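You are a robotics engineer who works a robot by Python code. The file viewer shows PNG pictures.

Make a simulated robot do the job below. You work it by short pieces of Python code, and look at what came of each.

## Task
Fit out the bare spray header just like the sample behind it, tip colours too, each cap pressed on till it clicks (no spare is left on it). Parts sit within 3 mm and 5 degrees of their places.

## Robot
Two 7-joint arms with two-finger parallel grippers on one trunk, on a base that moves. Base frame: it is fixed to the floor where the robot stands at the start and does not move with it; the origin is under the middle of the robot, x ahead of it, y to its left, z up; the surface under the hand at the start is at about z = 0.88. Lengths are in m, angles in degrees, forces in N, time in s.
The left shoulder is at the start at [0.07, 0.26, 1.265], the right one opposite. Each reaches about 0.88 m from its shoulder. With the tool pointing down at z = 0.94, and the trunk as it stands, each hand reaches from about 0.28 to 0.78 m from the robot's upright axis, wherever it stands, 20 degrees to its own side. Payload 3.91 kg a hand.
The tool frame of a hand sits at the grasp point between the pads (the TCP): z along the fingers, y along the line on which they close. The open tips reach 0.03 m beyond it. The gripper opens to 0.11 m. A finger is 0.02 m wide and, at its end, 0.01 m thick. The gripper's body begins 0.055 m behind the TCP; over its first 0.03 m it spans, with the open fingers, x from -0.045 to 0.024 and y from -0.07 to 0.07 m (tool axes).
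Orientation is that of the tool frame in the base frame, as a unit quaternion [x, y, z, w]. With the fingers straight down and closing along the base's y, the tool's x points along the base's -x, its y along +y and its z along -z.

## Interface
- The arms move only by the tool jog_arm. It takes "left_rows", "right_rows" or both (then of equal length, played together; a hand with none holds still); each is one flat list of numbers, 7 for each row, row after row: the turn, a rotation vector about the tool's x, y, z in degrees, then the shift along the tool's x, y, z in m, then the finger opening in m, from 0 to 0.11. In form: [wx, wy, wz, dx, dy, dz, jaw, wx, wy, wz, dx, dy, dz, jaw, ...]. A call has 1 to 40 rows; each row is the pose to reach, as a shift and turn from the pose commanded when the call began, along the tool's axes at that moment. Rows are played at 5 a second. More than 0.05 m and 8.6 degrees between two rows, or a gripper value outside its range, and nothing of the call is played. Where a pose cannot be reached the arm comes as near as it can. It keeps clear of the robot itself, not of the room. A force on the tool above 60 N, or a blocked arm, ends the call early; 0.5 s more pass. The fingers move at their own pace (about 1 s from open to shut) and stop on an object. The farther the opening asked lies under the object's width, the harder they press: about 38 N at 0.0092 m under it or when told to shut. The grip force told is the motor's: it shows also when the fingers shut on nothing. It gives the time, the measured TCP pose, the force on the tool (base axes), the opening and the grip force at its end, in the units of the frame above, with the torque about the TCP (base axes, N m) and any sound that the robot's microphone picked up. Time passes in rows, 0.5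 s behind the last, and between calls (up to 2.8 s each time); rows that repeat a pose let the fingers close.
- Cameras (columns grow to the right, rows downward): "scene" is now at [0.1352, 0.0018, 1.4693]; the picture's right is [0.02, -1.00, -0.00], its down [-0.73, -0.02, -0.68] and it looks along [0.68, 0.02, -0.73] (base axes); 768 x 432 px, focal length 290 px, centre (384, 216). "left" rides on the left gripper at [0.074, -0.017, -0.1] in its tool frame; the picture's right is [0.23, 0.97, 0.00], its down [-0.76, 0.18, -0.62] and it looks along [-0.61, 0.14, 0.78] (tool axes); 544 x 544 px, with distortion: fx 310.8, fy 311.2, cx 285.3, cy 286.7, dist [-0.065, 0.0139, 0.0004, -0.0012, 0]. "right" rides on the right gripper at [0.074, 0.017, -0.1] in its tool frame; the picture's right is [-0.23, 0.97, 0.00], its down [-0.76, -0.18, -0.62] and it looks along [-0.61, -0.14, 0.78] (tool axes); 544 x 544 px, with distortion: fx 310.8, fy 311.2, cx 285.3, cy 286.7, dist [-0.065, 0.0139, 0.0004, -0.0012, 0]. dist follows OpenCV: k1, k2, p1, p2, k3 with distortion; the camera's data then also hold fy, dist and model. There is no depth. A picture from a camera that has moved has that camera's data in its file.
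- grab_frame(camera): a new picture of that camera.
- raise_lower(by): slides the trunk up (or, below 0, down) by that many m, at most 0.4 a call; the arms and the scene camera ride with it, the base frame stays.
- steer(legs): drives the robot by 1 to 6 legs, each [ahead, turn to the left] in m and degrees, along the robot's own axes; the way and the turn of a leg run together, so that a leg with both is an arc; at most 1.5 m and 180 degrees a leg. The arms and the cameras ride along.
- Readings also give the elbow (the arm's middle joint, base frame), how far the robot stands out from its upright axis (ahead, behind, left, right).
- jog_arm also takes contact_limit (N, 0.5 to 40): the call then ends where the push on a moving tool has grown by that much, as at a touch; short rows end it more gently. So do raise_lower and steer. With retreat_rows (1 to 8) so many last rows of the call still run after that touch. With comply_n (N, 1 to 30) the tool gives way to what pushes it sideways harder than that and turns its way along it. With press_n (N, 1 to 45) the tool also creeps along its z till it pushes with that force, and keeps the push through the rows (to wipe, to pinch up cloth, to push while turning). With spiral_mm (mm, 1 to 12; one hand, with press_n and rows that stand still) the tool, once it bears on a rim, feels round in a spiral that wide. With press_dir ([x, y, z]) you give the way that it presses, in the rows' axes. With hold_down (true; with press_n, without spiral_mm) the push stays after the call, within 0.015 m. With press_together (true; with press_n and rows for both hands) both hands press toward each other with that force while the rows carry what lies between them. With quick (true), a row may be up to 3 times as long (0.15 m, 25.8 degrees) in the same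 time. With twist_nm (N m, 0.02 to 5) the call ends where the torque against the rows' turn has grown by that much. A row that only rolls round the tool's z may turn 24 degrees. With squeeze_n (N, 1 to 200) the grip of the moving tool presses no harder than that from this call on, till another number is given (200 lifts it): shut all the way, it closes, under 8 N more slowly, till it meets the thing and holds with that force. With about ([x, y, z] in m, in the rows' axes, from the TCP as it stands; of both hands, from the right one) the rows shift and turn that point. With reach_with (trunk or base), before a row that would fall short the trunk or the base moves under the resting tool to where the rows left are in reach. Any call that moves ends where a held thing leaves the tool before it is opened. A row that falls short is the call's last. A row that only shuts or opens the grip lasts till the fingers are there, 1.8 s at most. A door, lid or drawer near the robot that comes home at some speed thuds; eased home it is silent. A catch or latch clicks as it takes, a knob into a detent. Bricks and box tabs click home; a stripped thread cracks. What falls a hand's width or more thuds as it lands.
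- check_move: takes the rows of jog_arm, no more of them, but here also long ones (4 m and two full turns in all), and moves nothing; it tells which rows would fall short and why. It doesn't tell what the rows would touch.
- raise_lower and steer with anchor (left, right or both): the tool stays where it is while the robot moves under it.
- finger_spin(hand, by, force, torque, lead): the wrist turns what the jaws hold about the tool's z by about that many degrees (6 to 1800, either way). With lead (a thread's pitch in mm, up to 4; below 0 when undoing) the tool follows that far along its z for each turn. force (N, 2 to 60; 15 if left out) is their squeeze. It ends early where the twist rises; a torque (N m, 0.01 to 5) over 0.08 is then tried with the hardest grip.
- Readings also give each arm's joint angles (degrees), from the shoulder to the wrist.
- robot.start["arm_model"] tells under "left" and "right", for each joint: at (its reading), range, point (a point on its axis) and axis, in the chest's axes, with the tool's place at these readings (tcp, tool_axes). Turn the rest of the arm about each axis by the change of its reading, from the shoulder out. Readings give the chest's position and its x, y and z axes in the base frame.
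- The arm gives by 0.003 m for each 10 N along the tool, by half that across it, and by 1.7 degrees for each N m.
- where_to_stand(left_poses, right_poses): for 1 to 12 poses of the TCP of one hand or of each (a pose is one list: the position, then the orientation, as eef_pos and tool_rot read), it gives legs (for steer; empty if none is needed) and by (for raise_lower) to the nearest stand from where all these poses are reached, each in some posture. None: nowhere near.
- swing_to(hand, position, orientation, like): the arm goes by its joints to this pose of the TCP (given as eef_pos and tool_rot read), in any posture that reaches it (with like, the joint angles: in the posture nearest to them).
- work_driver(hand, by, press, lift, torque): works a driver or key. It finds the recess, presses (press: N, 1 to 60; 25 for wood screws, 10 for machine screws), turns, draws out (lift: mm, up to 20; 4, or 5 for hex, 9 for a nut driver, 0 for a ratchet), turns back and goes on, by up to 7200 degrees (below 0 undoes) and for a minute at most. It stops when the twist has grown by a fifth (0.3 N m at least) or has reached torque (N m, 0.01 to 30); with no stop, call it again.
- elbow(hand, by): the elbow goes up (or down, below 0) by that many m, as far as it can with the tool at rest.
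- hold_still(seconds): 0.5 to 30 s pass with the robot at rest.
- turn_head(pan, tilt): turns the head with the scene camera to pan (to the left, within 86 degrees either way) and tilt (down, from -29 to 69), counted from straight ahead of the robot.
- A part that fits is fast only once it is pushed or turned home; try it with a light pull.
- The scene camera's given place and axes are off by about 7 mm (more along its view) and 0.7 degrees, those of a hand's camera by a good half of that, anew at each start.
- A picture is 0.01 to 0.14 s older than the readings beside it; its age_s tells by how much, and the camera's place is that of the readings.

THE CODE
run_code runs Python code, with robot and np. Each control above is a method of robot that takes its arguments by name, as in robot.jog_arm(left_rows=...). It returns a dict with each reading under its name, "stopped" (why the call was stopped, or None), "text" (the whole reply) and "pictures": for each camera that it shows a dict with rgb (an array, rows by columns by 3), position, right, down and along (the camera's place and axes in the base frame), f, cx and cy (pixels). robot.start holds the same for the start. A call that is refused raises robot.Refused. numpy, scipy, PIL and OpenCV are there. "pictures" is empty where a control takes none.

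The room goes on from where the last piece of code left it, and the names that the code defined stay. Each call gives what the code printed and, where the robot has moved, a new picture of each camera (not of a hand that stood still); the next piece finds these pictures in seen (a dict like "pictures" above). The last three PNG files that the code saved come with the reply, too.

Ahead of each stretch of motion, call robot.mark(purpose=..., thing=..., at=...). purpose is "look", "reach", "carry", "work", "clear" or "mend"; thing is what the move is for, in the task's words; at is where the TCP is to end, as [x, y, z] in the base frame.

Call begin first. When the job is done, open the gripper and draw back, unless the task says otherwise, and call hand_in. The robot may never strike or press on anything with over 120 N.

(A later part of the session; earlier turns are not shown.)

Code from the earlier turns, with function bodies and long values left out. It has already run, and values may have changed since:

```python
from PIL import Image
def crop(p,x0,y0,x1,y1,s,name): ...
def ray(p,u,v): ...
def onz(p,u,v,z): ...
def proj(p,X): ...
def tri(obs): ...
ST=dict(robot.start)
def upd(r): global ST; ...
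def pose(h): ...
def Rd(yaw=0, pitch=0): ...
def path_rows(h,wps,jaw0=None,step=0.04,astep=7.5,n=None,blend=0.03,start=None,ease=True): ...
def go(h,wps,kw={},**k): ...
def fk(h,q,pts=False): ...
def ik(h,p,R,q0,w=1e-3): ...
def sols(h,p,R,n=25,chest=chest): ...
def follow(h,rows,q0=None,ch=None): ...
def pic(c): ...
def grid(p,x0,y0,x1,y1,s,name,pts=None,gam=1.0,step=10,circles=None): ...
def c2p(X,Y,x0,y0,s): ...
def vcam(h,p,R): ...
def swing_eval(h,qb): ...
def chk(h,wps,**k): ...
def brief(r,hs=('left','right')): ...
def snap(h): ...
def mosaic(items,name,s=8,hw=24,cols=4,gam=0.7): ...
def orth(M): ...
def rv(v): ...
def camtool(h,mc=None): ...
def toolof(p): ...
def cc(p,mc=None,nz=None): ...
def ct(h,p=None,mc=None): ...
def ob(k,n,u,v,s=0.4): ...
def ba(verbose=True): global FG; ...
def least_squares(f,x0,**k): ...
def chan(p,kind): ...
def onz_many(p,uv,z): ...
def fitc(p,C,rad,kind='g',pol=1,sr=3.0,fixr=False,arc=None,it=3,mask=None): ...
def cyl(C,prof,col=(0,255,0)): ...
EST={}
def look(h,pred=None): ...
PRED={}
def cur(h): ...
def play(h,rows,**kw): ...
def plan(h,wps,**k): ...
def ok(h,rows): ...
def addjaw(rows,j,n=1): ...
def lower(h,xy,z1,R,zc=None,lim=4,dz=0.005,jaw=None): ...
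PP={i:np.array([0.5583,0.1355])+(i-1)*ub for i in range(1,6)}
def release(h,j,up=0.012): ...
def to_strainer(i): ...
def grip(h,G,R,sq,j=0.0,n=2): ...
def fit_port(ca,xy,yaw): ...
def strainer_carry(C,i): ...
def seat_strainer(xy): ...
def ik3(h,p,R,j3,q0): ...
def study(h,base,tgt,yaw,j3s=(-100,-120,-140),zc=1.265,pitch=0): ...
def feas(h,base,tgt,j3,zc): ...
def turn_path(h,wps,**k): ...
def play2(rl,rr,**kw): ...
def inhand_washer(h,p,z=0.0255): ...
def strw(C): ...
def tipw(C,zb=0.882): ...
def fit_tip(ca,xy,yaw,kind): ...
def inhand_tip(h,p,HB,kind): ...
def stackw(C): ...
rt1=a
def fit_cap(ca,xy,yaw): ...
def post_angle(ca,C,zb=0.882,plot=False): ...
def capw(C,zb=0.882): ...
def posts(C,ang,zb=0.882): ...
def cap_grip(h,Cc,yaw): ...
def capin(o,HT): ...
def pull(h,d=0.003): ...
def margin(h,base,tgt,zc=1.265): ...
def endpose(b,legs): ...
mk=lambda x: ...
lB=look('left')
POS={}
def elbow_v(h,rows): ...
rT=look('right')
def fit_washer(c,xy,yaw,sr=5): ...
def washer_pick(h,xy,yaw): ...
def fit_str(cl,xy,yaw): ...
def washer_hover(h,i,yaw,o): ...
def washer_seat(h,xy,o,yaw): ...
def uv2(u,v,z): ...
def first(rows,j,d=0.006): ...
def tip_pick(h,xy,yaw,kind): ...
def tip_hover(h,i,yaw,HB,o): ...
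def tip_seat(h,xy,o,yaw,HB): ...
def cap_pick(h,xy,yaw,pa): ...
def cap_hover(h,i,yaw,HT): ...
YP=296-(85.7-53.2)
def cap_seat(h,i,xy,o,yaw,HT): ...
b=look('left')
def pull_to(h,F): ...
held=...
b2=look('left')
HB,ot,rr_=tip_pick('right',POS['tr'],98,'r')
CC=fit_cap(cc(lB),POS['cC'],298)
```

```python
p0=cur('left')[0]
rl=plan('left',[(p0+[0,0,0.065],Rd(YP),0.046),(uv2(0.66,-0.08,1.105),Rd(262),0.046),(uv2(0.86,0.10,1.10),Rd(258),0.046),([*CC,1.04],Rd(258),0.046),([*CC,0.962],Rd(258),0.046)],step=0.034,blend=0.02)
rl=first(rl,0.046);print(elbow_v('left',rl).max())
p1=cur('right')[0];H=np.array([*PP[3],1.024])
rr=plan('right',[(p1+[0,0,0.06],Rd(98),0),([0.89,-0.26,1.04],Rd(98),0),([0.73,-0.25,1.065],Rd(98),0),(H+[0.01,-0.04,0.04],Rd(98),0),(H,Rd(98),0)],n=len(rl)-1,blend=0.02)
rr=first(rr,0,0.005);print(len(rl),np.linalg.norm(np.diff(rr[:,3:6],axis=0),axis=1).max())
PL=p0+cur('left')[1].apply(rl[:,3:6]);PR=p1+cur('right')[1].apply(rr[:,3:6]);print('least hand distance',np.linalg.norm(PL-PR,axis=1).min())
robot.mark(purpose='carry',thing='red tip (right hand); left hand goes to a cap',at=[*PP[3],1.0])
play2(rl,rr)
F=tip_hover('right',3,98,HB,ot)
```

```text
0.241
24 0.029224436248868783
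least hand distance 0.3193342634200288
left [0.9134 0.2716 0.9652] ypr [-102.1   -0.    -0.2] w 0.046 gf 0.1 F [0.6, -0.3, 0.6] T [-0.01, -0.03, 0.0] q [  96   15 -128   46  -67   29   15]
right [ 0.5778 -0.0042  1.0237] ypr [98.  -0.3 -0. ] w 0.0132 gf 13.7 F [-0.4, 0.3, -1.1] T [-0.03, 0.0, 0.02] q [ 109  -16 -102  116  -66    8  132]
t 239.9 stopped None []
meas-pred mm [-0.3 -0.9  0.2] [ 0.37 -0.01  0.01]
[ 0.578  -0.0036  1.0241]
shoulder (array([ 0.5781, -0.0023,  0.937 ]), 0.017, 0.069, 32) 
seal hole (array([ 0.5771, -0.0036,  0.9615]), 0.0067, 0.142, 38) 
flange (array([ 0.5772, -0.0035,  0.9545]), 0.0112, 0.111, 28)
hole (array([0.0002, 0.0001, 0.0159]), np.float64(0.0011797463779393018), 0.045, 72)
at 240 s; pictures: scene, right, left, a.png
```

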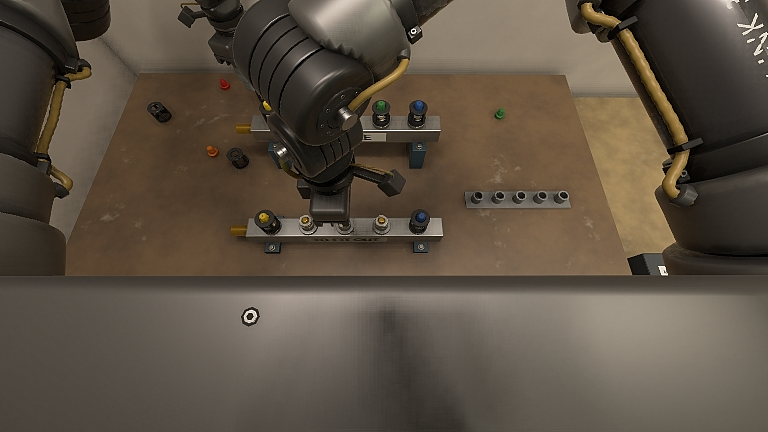

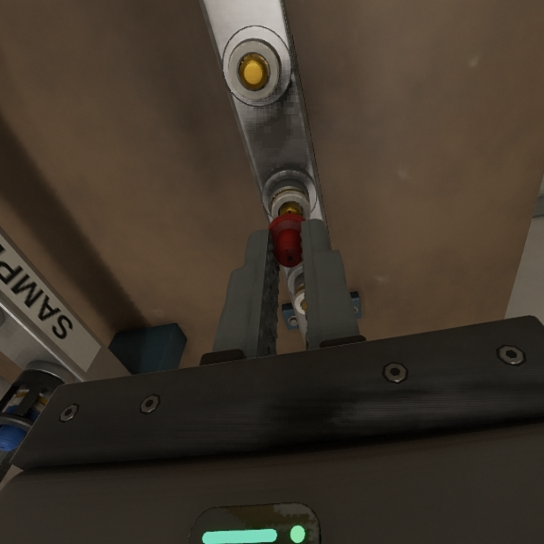

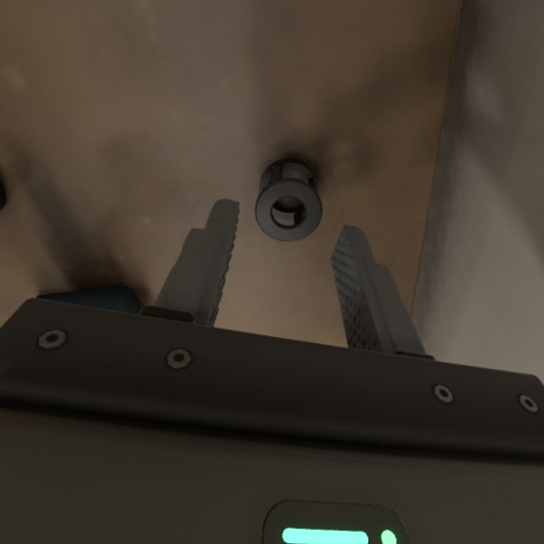

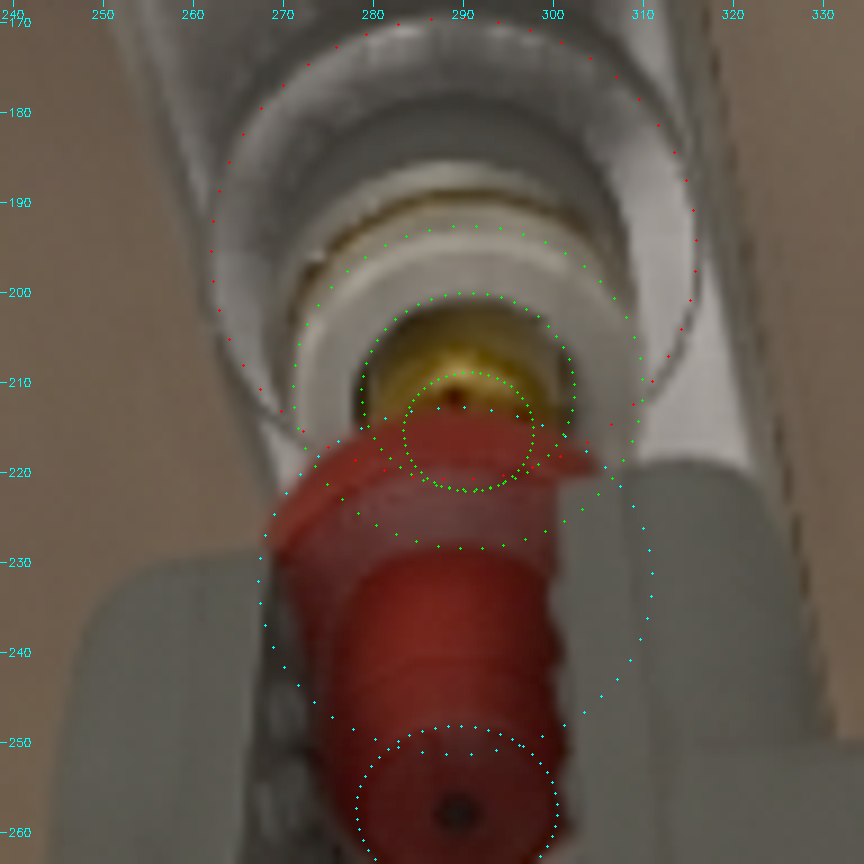

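```python
robot.mark(purpose='carry',thing='red tip',at=[*PP[3],1.0])
if tip_seat('right',[0.5774,-0.0031],ot,98,HB):
    bC,HT,oc=cap_pick('left',CC,258,25)
```

```text
right [ 0.5786 -0.0026  1.0012] ypr [98.   0.2 -0.1] w 0.0132 gf 14.1 F [-0.9, 0.0, 0.3] T [-0.01, 0.0, -0.03] q [ 106  -18 -105  115  -66    6  131]
t 242.0 stopped stopped in row 8 (right hand): the force on the tool changed by as much as was asked; the commanded pose now lies on the row's line, as far along as the tool got ["stopped in row 8 (right hand): the force on the tool changed by as much as was asked; the commanded pose now lies on the row's line, as far along as the tool got"]
z 1.0014846012488887 expected 1.0007216693219891
right [ 0.5785 -0.0025  1.001 ] ypr [98.   0.2 -0.1] w 0.0284 gf 0.0 F [0.1, 0.8, -0.7] T [-0.03, -0.02, -0.02] q [ 106  -18 -105  115  -66    6  131]
t 243.0 stopped None []
meas-pred mm [-0.1  0.1 -0.2] [-0.01  0.   -0.  ]
meas-pred mm [ 2.4 -0.9  3.1] [-0.    0.18 -0.11]
cap (array([0.9134, 0.2729, 0.918 ]), np.float64(0.016627773294264098), 0.06, 44) [0.9131 0.2714 0.9651] (np.float64(27.0), np.float64(38.7), np.float64(48.4))
left [0.914  0.2731 0.9173] ypr [-102.1   -0.    -0.2] w 0.0332 gf 37.6 F [-0.7, 0.0, 0.5] T [0.0, -0.02, 0.0] q [  91   13 -129   41  -63   29   15]
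t 245.3 stopped None []
meas-pred mm [ 0.3 -0.1  1.1] [ 0.01  0.15 -0.06]
cap top below TCP -0.0008418056067097668
in hand (array([ 0.001 , -0.0003, -0.0008]), 0.017, 0.11, 19)
at 245 s; pictures: scene, right, left, a.png, b.png
```

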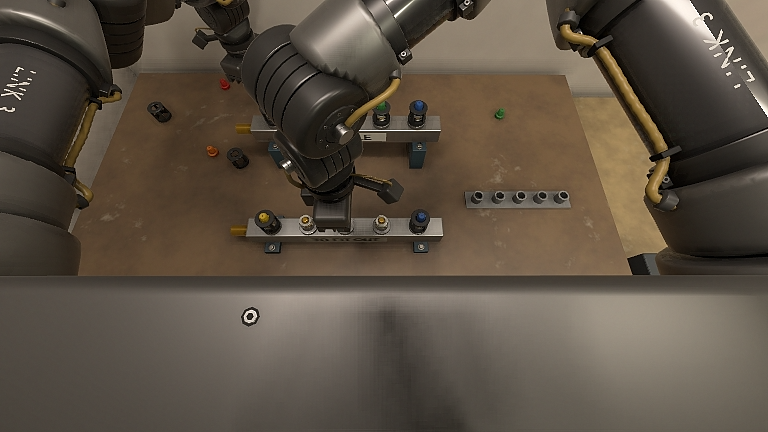

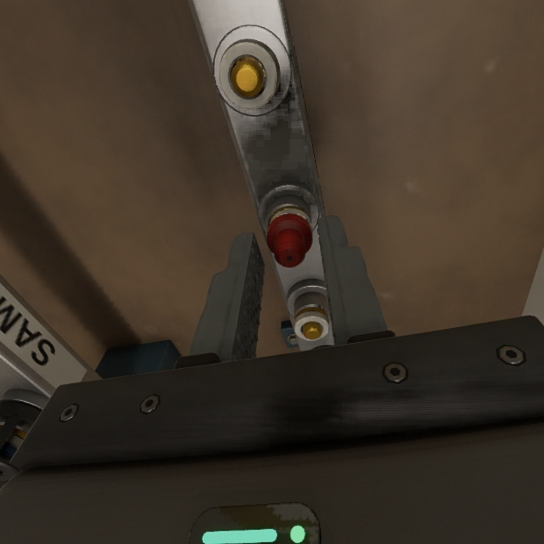

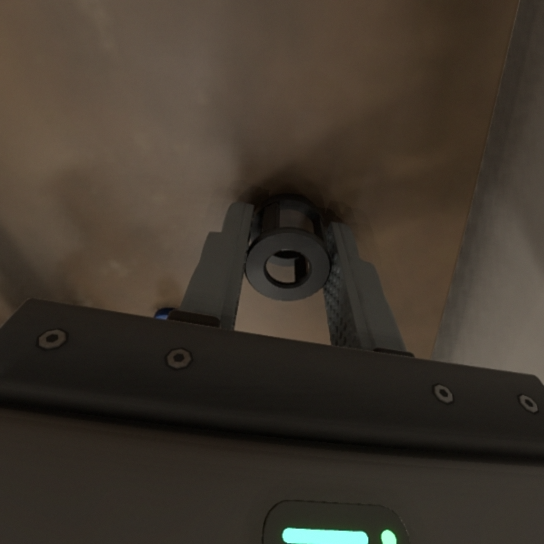

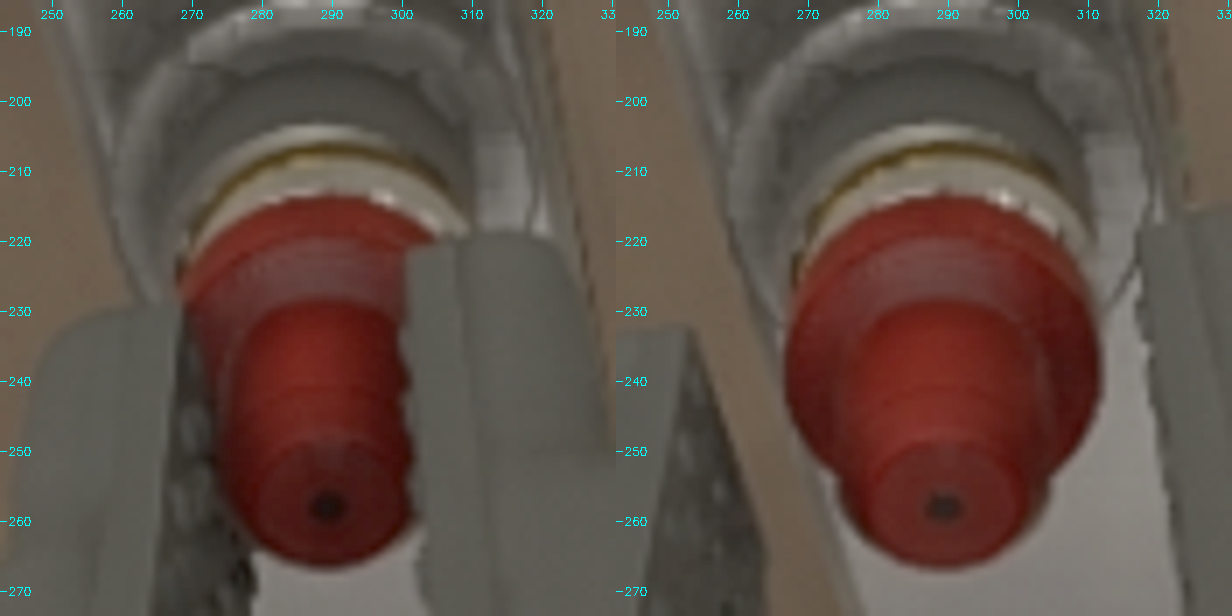

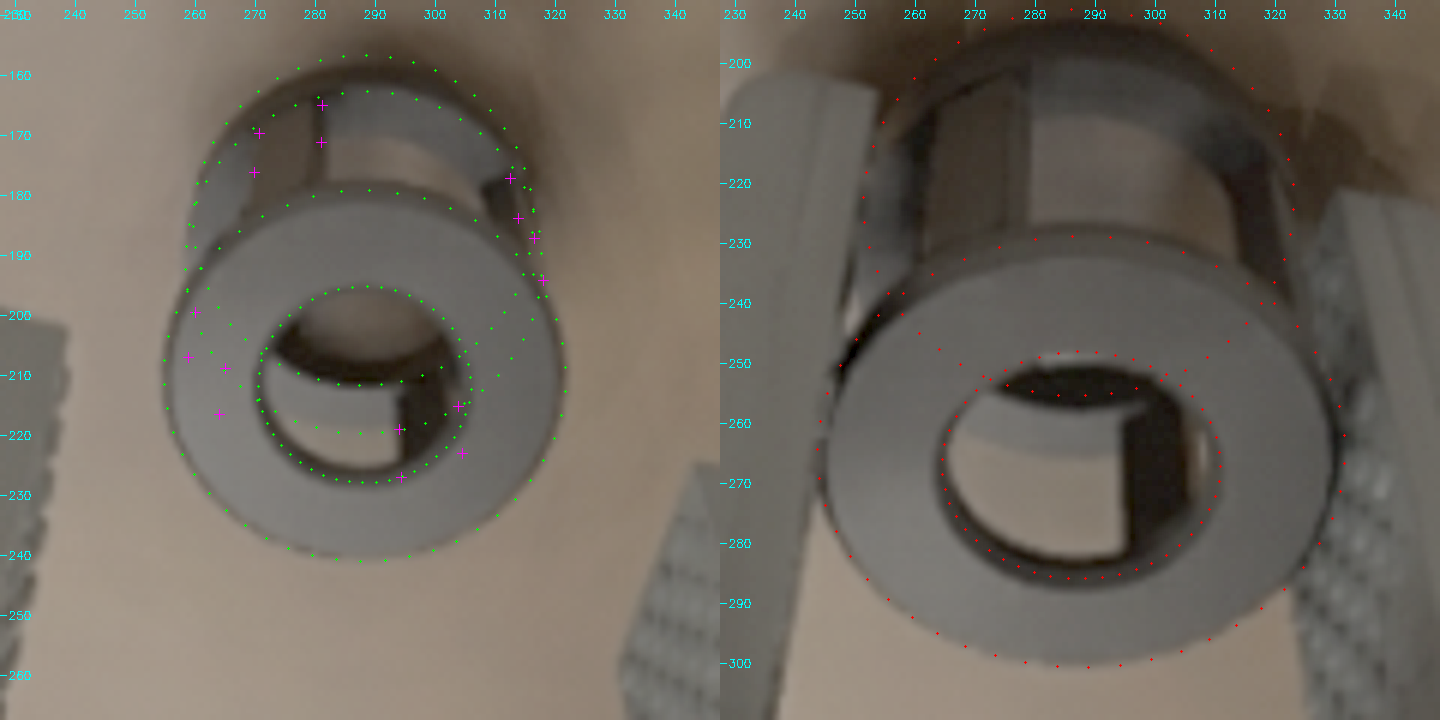

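```python
YP=258+(53.2-26.5)
p0=cur('left')[0];H=np.array([*PP[3],1.034])
rl=plan('left',[(p0+[0,0,0.07],Rd(258),0),(uv2(0.89,0.13,1.09),Rd(262),0),(uv2(0.85,0.11,1.108),Rd(266),0),(uv2(0.68,0.0,1.108),Rd(280),0),(H+[0.008,0.008,0.03],Rd(YP),0),(H,Rd(YP),0)],step=0.034,blend=0.02)
rl=first(rl,0,0.005)
p1=cur('right')[0];TG=POS['tg'];print(TG)
rr=plan('right',[(p1+[0,0,0.05],Rd(98),0.028),([0.63,-0.16,1.06],Rd(98),0.028),([0.75,-0.28,1.045],Rd(98),0.028),([0.90,-0.32,1.02],Rd(98),0.028),([*TG,0.985],Rd(98),0.028),([*TG,0.945],Rd(98),0.028)],n=len(rl)-1,blend=0.02)
rr=first(rr,0.028);print(len(rl),np.linalg.norm(np.diff(rr[:,3:6],axis=0),axis=1).max())
PL=p0+cur('left')[1].apply(rl[:,3:6]);PR=p1+cur('right')[1].apply(rr[:,3:6]);print('least hand distance',np.linalg.norm(PL-PR,axis=1).min())
robot.mark(purpose='carry',thing='cap (left hand); right hand goes to the green tip',at=[*PP[3],0.975])
play2(rl,rr)
xy,g=cap_hover('left',3,YP,HT)
```

```text
[ 0.9412 -0.3215]
21 0.034456992469402065
least hand distance 0.4250037327136583
left [ 0.5773 -0.0041  1.0336] ypr [-75.5   0.3   0.4] w 0.0332 gf 38.0 F [0.1, 0.3, -0.4] T [-0.01, -0.01, -0.06] q [ 112    3 -106  140  -65    3  142]
right [ 0.9422 -0.3215  0.9452] ypr [98.1  0.1 -0.1] w 0.0284 gf 0.0 F [-0.3, -0.3, 1.2] T [0.01, 0.02, 0.02] q [  99   24 -125   71  -62   17   49]
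t 250.1 stopped None []
meas-pred mm [-0.5 -1.  -0.5] [ 0.28 -0.29 -0.11]
[ 0.5779 -0.0037  1.0337]
shoulder (array([ 0.579 , -0.0026,  0.937 ]), 0.017, 0.06, 30) [0.0004 0.0007 0.0967]
cap ring in hand (array([ 0.0004, -0.0003,  0.0327]), 0.017, 0.036, 12)
at 250 s; pictures: scene, right, left, a.png
```

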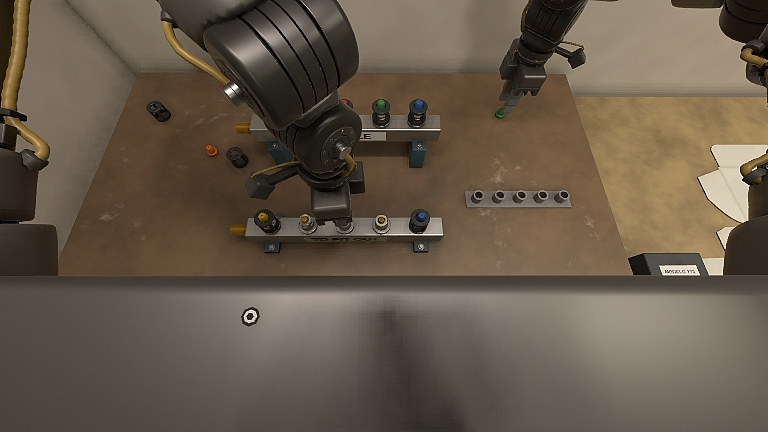

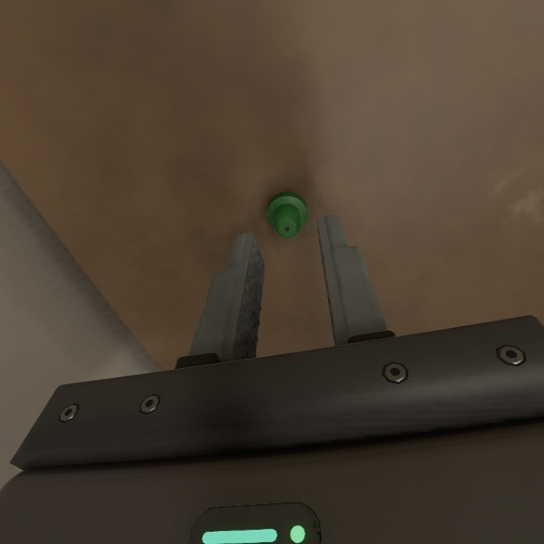

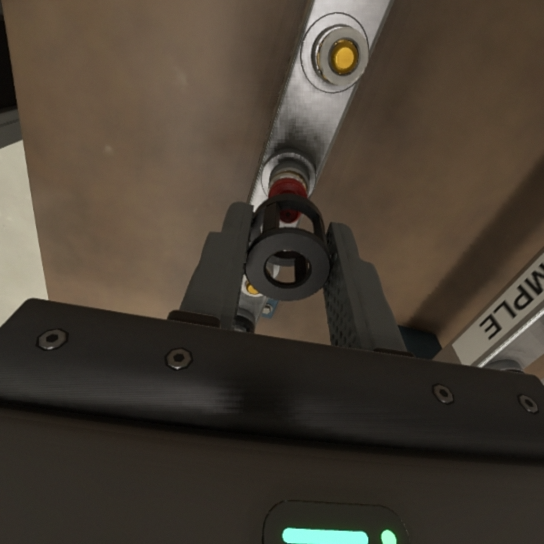

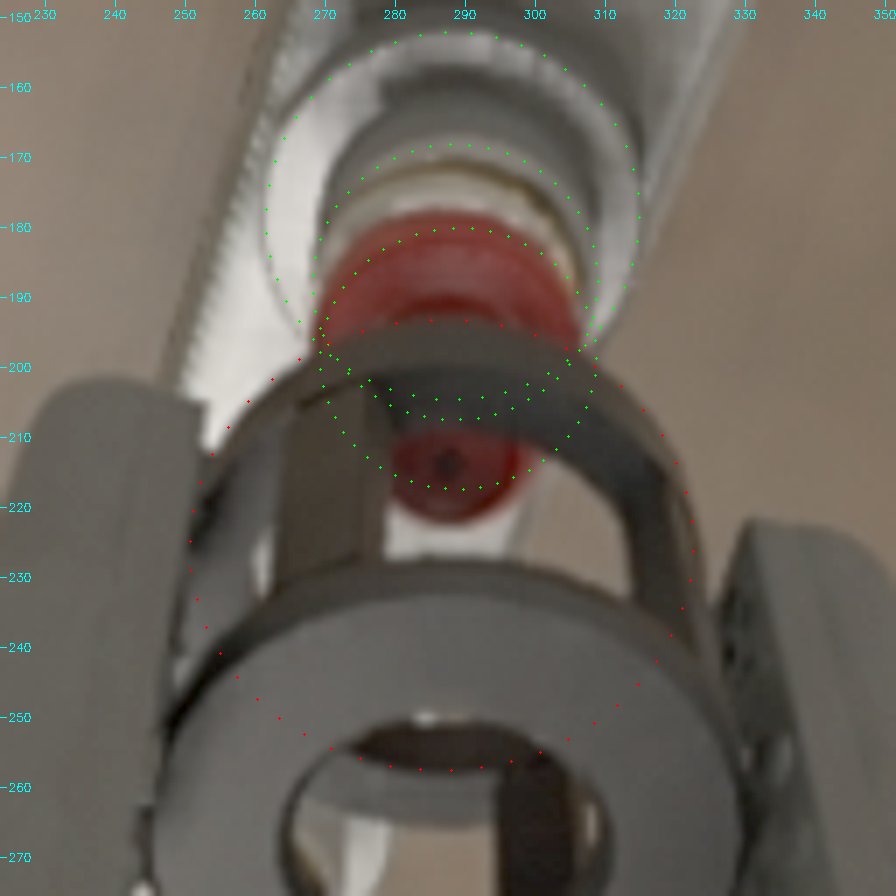

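```python
def cap_press(h,i):
    z=EST[h][0][2]
    robot.mark(purpose='work',thing='cap',at=[*PP[i],0.974])
    if z>0.9805: r=play(h,[[0,0,0,0,0,0,0.0]]*5,press_n=33,spiral_mm=2)
    else: r=play(h,[[0,0,0,0,0,0,0.0]]*6,press_n=33)
    b=look(h);print('z',EST[h][0][2]);return 'snap' in r['text'],b
def cap_seat(h,i,xy,o,yaw,HT):
    robot.mark(purpose='carry',thing='cap',at=[*PP[i],0.975])
    lower(h,np.array(xy)-Rd(yaw).apply([o[0],o[1],0])[:2],0.970,Rd(yaw),lim=5,zc=cur(h)[0][2]-0.01)
    a=look(h);tp,tR=EST[h];c=cc(a);print('z',tp[2])
    if tp[2]>0.98:
        f=fitc(c,[*xy,0.937],0.017,'g',1,arc=((yaw+180)%360,60),sr=3,fixr=True);print('port in tool',tR.inv().apply(f[0]-tp))
    if tp[2]>0.9925:
        print('TOO HIGH');mosaic([(c,288,240)],'a.png',s=7,hw=64,cols=1,gam=0.6);return False
    snapd,b=cap_press(h,i);held=False
    if snapd: held=pull_to(h,9.0)
    b2=look(h)
    mosaic([(c,288,250),(cc(b),288,250),(cc(b2),288,250)],'a.png',s=5,hw=62,cols=3,gam=0.6)
    return snapd,held
res=cap_seat('left',3,xy,[0.0005,-0.0002],YP,HT);print(res)
```

```text
left [ 0.5794 -0.0026  1.0041] ypr [-74.9  -0.2  -0.3] w 0.0331 gf 37.9 F [-0.4, 1.2, 0.0] T [-0.01, 0.01, 0.05] q [ 107    2 -108  139  -66   -2  140]
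t 252.2 stopped stopped in row 8 (left hand): the force on the tool changed by as much as was asked; the commanded pose now lies on the row's line, as far along as the tool got ["stopped in row 8 (left hand): the force on the tool changed by as much as was asked; the commanded pose now lies on the row's line, as far along as the tool got"]
z 1.0034826170698703
port in tool [ 0.0012 -0.0011  0.0665]
TOO HIGH
False
at 252 s; pictures: scene, left, a.png
```

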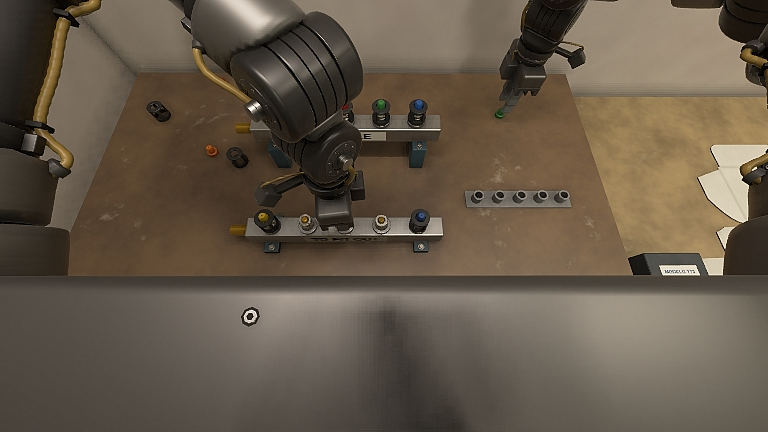

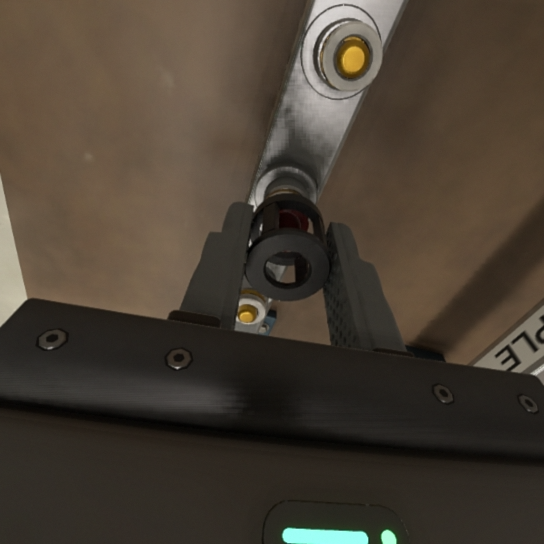

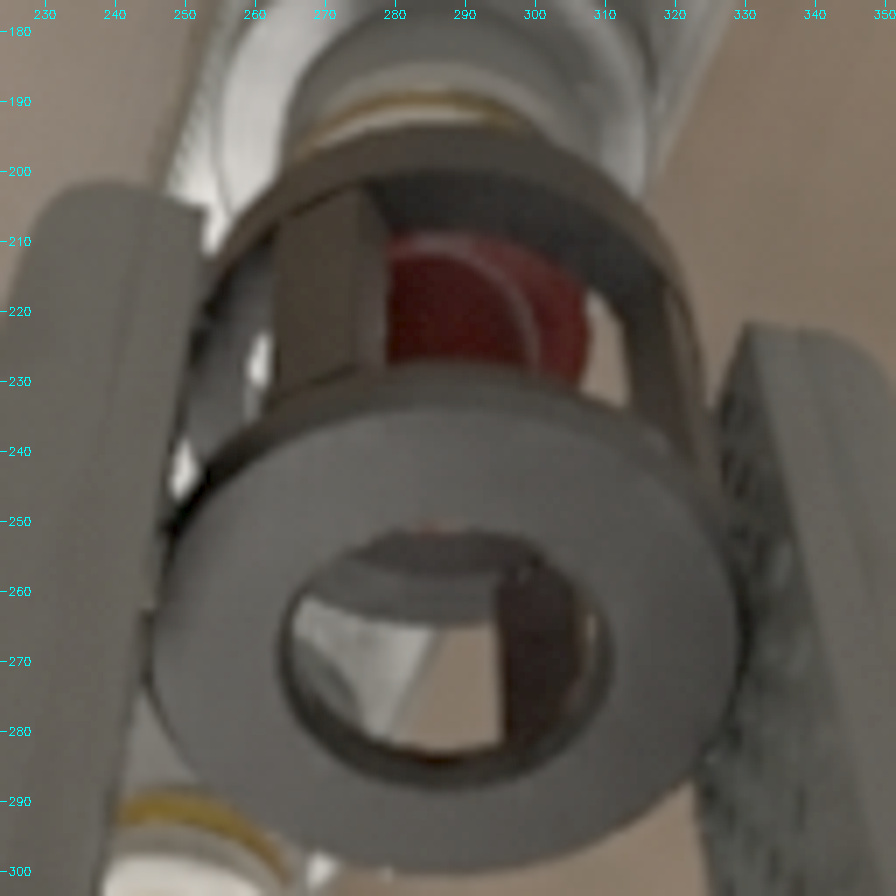

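```python
def nudge(h,dx,dy,z1,lim=5):
    p0=cur(h)[0];n=int(np.ceil((p0[2]-z1)/0.0045))
    rows=[[0,0,0,dx,dy,-0.0003,0]]+[[0,0,0,dx,dy,z,0] for z in np.linspace(0,p0[2]-z1,n+1)[1:]]
    play(h,rows,contact_limit=lim);a=look(h);print('z',EST[h][0][2]);return a
def cap_finish(h,i,a,yaw):
    tp,tR=EST[h];c=cc(a)
    if tp[2]>0.98:
        f=fitc(c,[*PP[i],0.937],0.017,'g',1,arc=((yaw+180)%360,60),sr=4,fixr=True);print('port in tool',tR.inv().apply(f[0]-tp))
    if tp[2]>0.9925:
        print('TOO HIGH');mosaic([(c,288,240)],'a.png',s=7,hw=64,cols=1,gam=0.6);return False
    snapd,b=cap_press(h,i);held=False
    if snapd: held=pull_to(h,9.0)
    b2=look(h)
    mosaic([(c,288,250),(cc(b),288,250),(cc(b2),288,250)],'a.png',s=5,hw=62,cols=3,gam=0.6)
    return snapd,held
a=nudge('left',0.0007,-0.0010,0.970)
print(cap_finish('left',3,a,YP))
```

```text
left [ 0.5786 -0.0009  0.9773] ypr [-75.   -0.3  -0.2] w 0.0333 gf 38.0 F [-1.2, 1.9, -0.8] T [-0.05, -0.15, -0.04] q [ 102    2 -111  137  -66   -7  139]
t 254.7 stopped stopped in row 9 (left hand): the force on the tool changed by as much as was asked; the commanded pose now lies on the row's line, as far along as the tool got ['heard: snap', "stopped in row 9 (left hand): the force on the tool changed by as much as was asked; the commanded pose now lies on the row's line, as far along as the tool got"]
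z 0.9762613209615578
left [ 0.5775 -0.0016  0.9739] ypr [-75.   -0.3   0. ] w 0.0325 gf 38.4 F [-0.3, 6.1, 33.2] T [0.08, 0.01, -0.07] q [ 102    2 -112  137  -66   -7  139]
t 256.1 stopped None []
z 0.9729304053362335
(False, False)
at 256 s; pictures: scene, left, a.png
```

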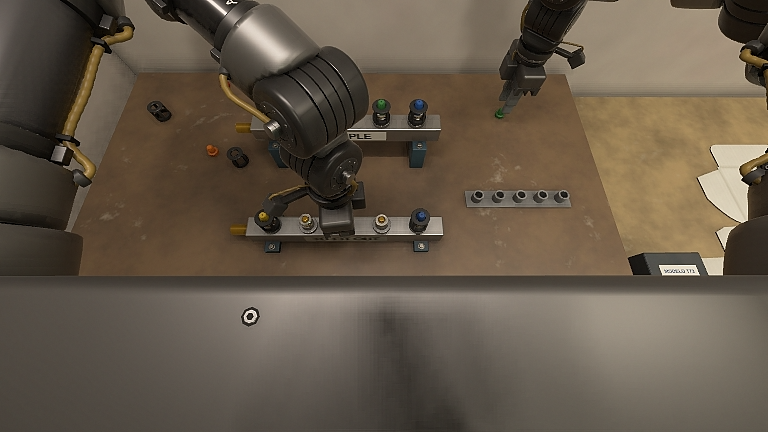

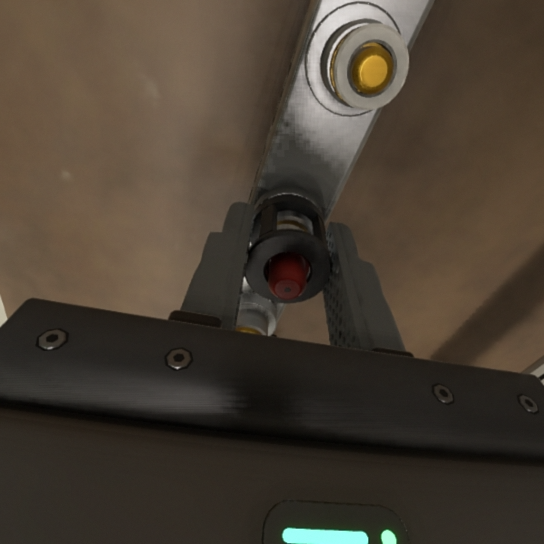

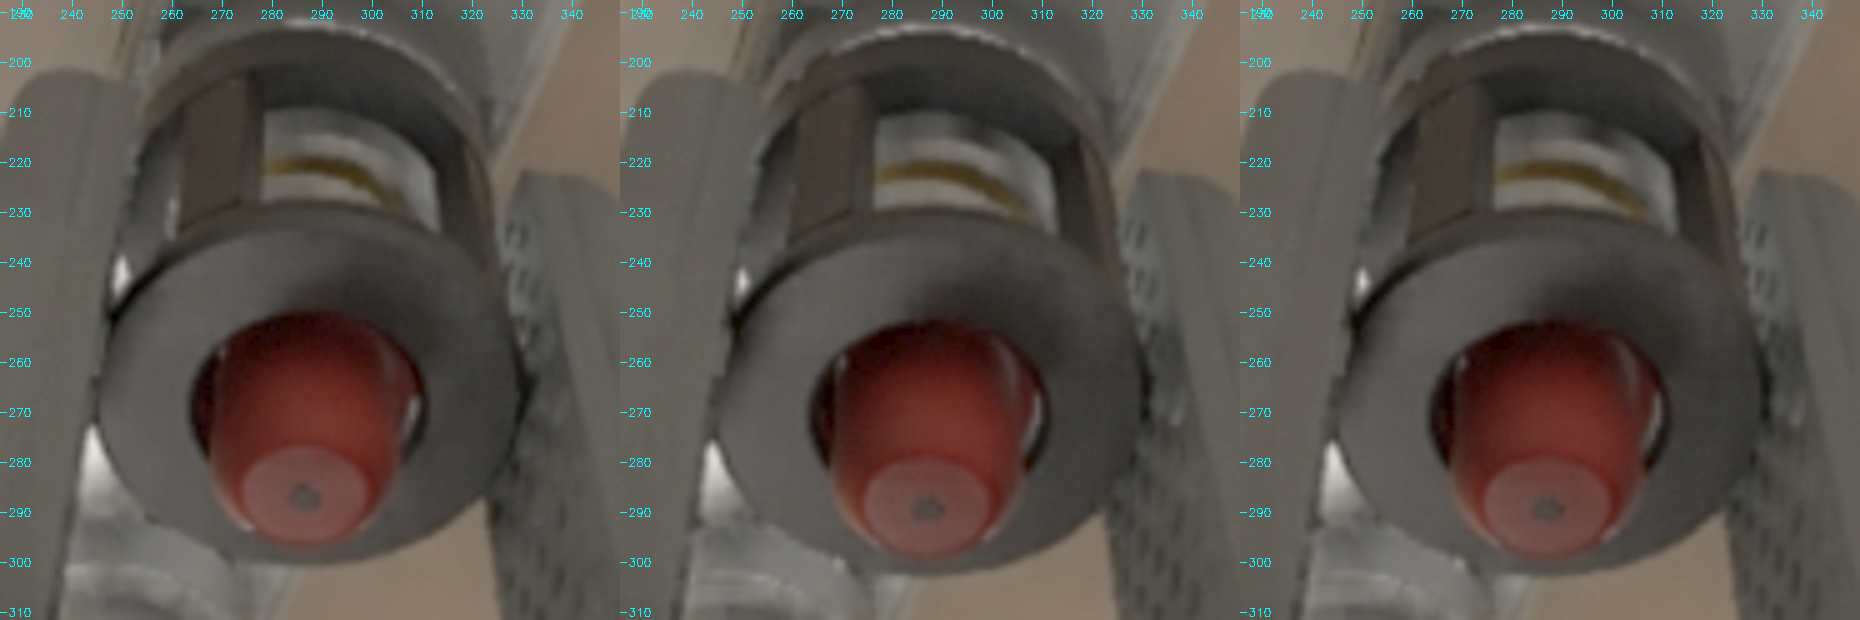

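```python
def pull_test(h):
    robot.mark(purpose='work',thing='cap',at=list(pose(h)[0]))
    for k in range(3):
        f=ST[h+'_wrist_force'][2]
        if f<-7: return True
        d=(f+3)/3200. if f>10 else (f+8.5)/2600.
        n=max(1,int(np.ceil(d/0.004)))
        r=play(h,[[0,0,0,0,0,-d*(j+1)/n,0.0] for j in range(n)]+[[0,0,0,0,0,-d,0.0]]*2);PRED[h]=None;EST[h]=None
        if 'pop' in r['text']: return False
    return ST[h+'_wrist_force'][2]<-6.5
b=look('left')
held=pull_test('left');print(held)
b2=look('left');mosaic([(cc(b),288,250),(cc(b2),288,250)],'a.png',s=6,hw=64,cols=2,gam=0.6)
```

```text
left [ 0.5776 -0.0016  0.9739] ypr [-75.   -0.2  -0.1] w 0.0325 gf 37.9 F [-1.2, 3.3, 0.0] T [-0.08, -0.08, -0.08] q [ 102    2 -111  137  -66   -7  139]
t 257.2 stopped None []
left [ 0.579  -0.0028  0.9791] ypr [-74.9  -0.2  -0.3] w 0.0325 gf 37.9 F [-0.9, 0.4, -0.8] T [0.01, -0.02, 0.0] q [ 103    2 -111  137  -66   -6  139]
t 257.9 stopped None ['heard: pop']
False
at 258 s; pictures: scene, left, a.png
```

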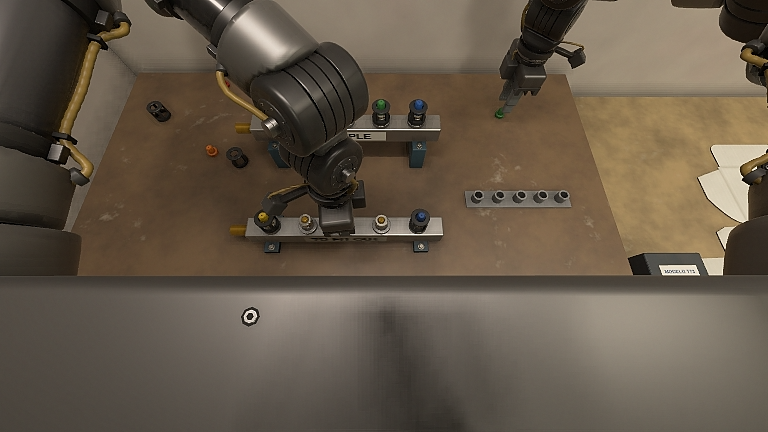

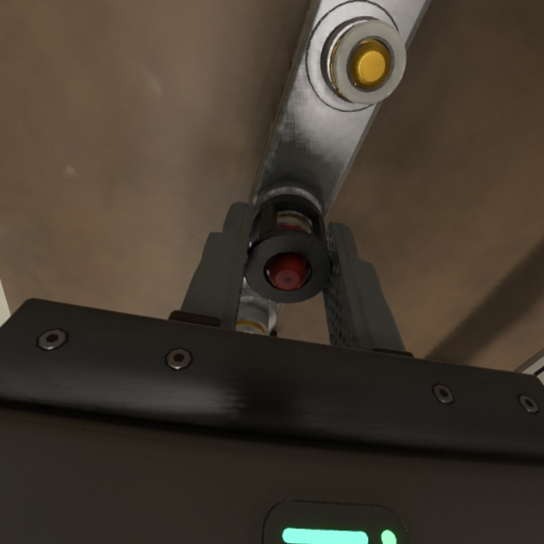

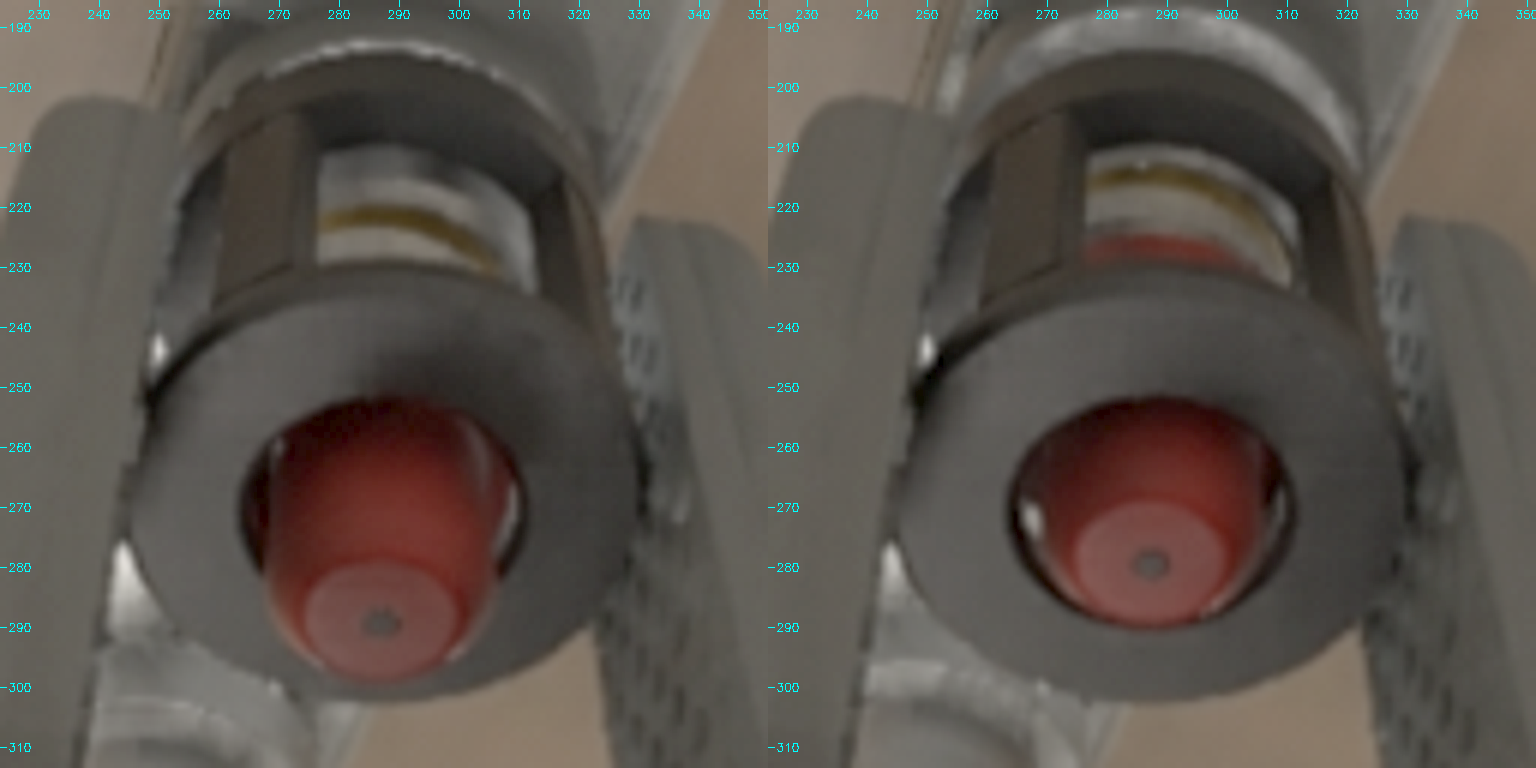

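```python
import inspect
a=snap('left'); s=snap('scene')
Image.fromarray(a['rgb']).save('a.png'); Image.fromarray(s['rgb']).resize((1536,864),Image.BICUBIC).save('b.png')
print(pose('left')[0],ST['left_wrist_force'],ST['left_gripper_width'],YP,HT)
```

```text
[ 0.579  -0.0028  0.9791] [-0.9, 0.4, -0.8] 0.0325 284.7 -0.0008418056067097668
at 258 s; pictures: a.png, b.png
```

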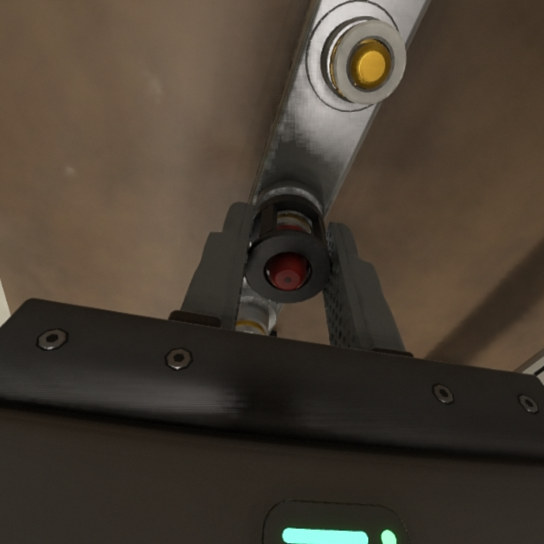

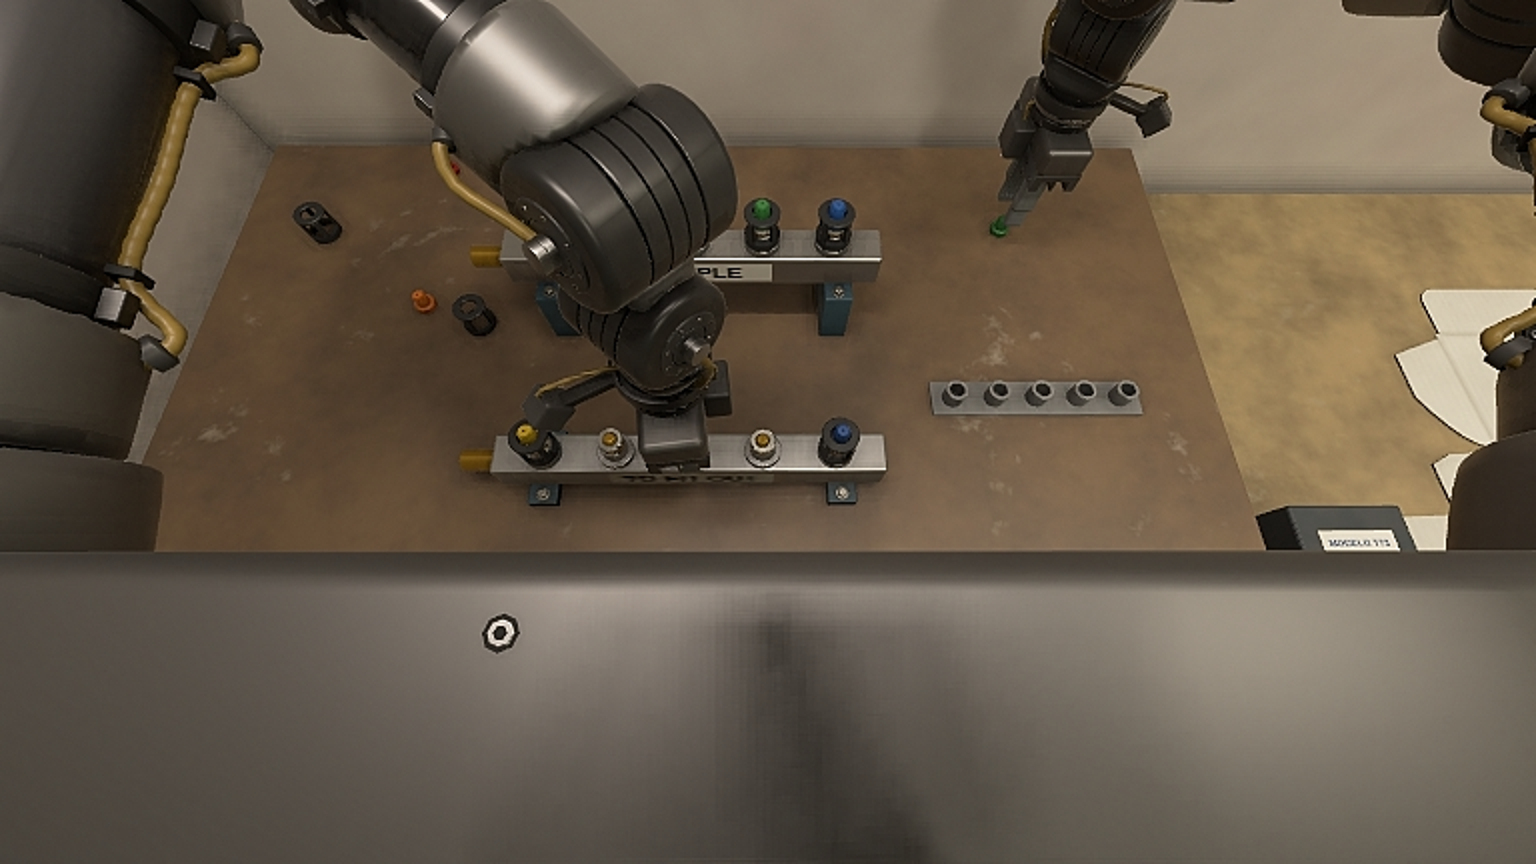

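```python
h='left'
a0=look(h);p0,r0=cur(h)
robot.mark(purpose='mend',thing='cap',at=[*PP[3],0.995])
dR=(r0.inv()*Rd(YP)).as_rotvec(degrees=True);print('dR',dR)
rows=[]
for k in (1,2,3):
    f=k/3
    rows.append(list(f*dR)+list(r0.inv().apply([0,0,f*(0.995-p0[2])]))+[0.0])
play(h,rows)
a=look(h);c=cc(a);tp,tR=EST[h];print(tp)
f=fitc(c,[*PP[3],0.937],0.017,'g',1,arc=((YP+180)%360,60),sr=4,fixr=True);print('shoulder',f,'port in tool',tR.inv().apply(f[0]-tp))
g=fitc(ct(h,a),[0,0,HT+0.0335],0.017,'g',-1,arc=(0,55),sr=3,fixr=True);print('cap ring in hand',g)
g2=fitc(ct(h,a),[0,0,HT],0.017,[1,0,-1.1],-1,arc=(180,45),sr=5,fixr=True);print('cap top in hand',g2)
mosaic([(cc(a0),288,240),(c,288,235,None,cyl(f[0],[(0.937,0.017),(0.952,0.0122)])+cyl(tp+tR.apply([g[0][0],g[0][1],0]),[(tp[2]-HT-0.0335,0.017),(tp[2]-HT,0.017)],(255,0,0)))],'a.png',s=7,hw=64,cols=2,gam=0.55)
```

```text
dR [-0.2334  0.1809  0.3689]
left [ 0.5786 -0.0025  0.9952] ypr [-75.4  -0.2  -0.3] w 0.0325 gf 38.1 F [0.1, 0.2, -0.1] T [0.03, -0.03, 0.0] q [ 105    2 -109  138  -66   -3  140]
t 258.9 stopped None []
meas-pred mm [ 0.1  0.1 -0.1] [-0.31  0.15 -0.1 ]
[ 0.5785 -0.0021  0.9949]
shoulder (array([ 0.5786, -0.0029,  0.937 ]), 0.017, 0.058, 24) port in tool [-0.0006  0.0001  0.0579]
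cap ring in hand (array([ 0.0003, -0.0001,  0.0327]), 0.017, 0.045, 21)
cap top in hand (array([-0.0001,  0.0003, -0.0008]), 0.017, 0.095, 11)
at 259 s; pictures: scene, left, a.png
```

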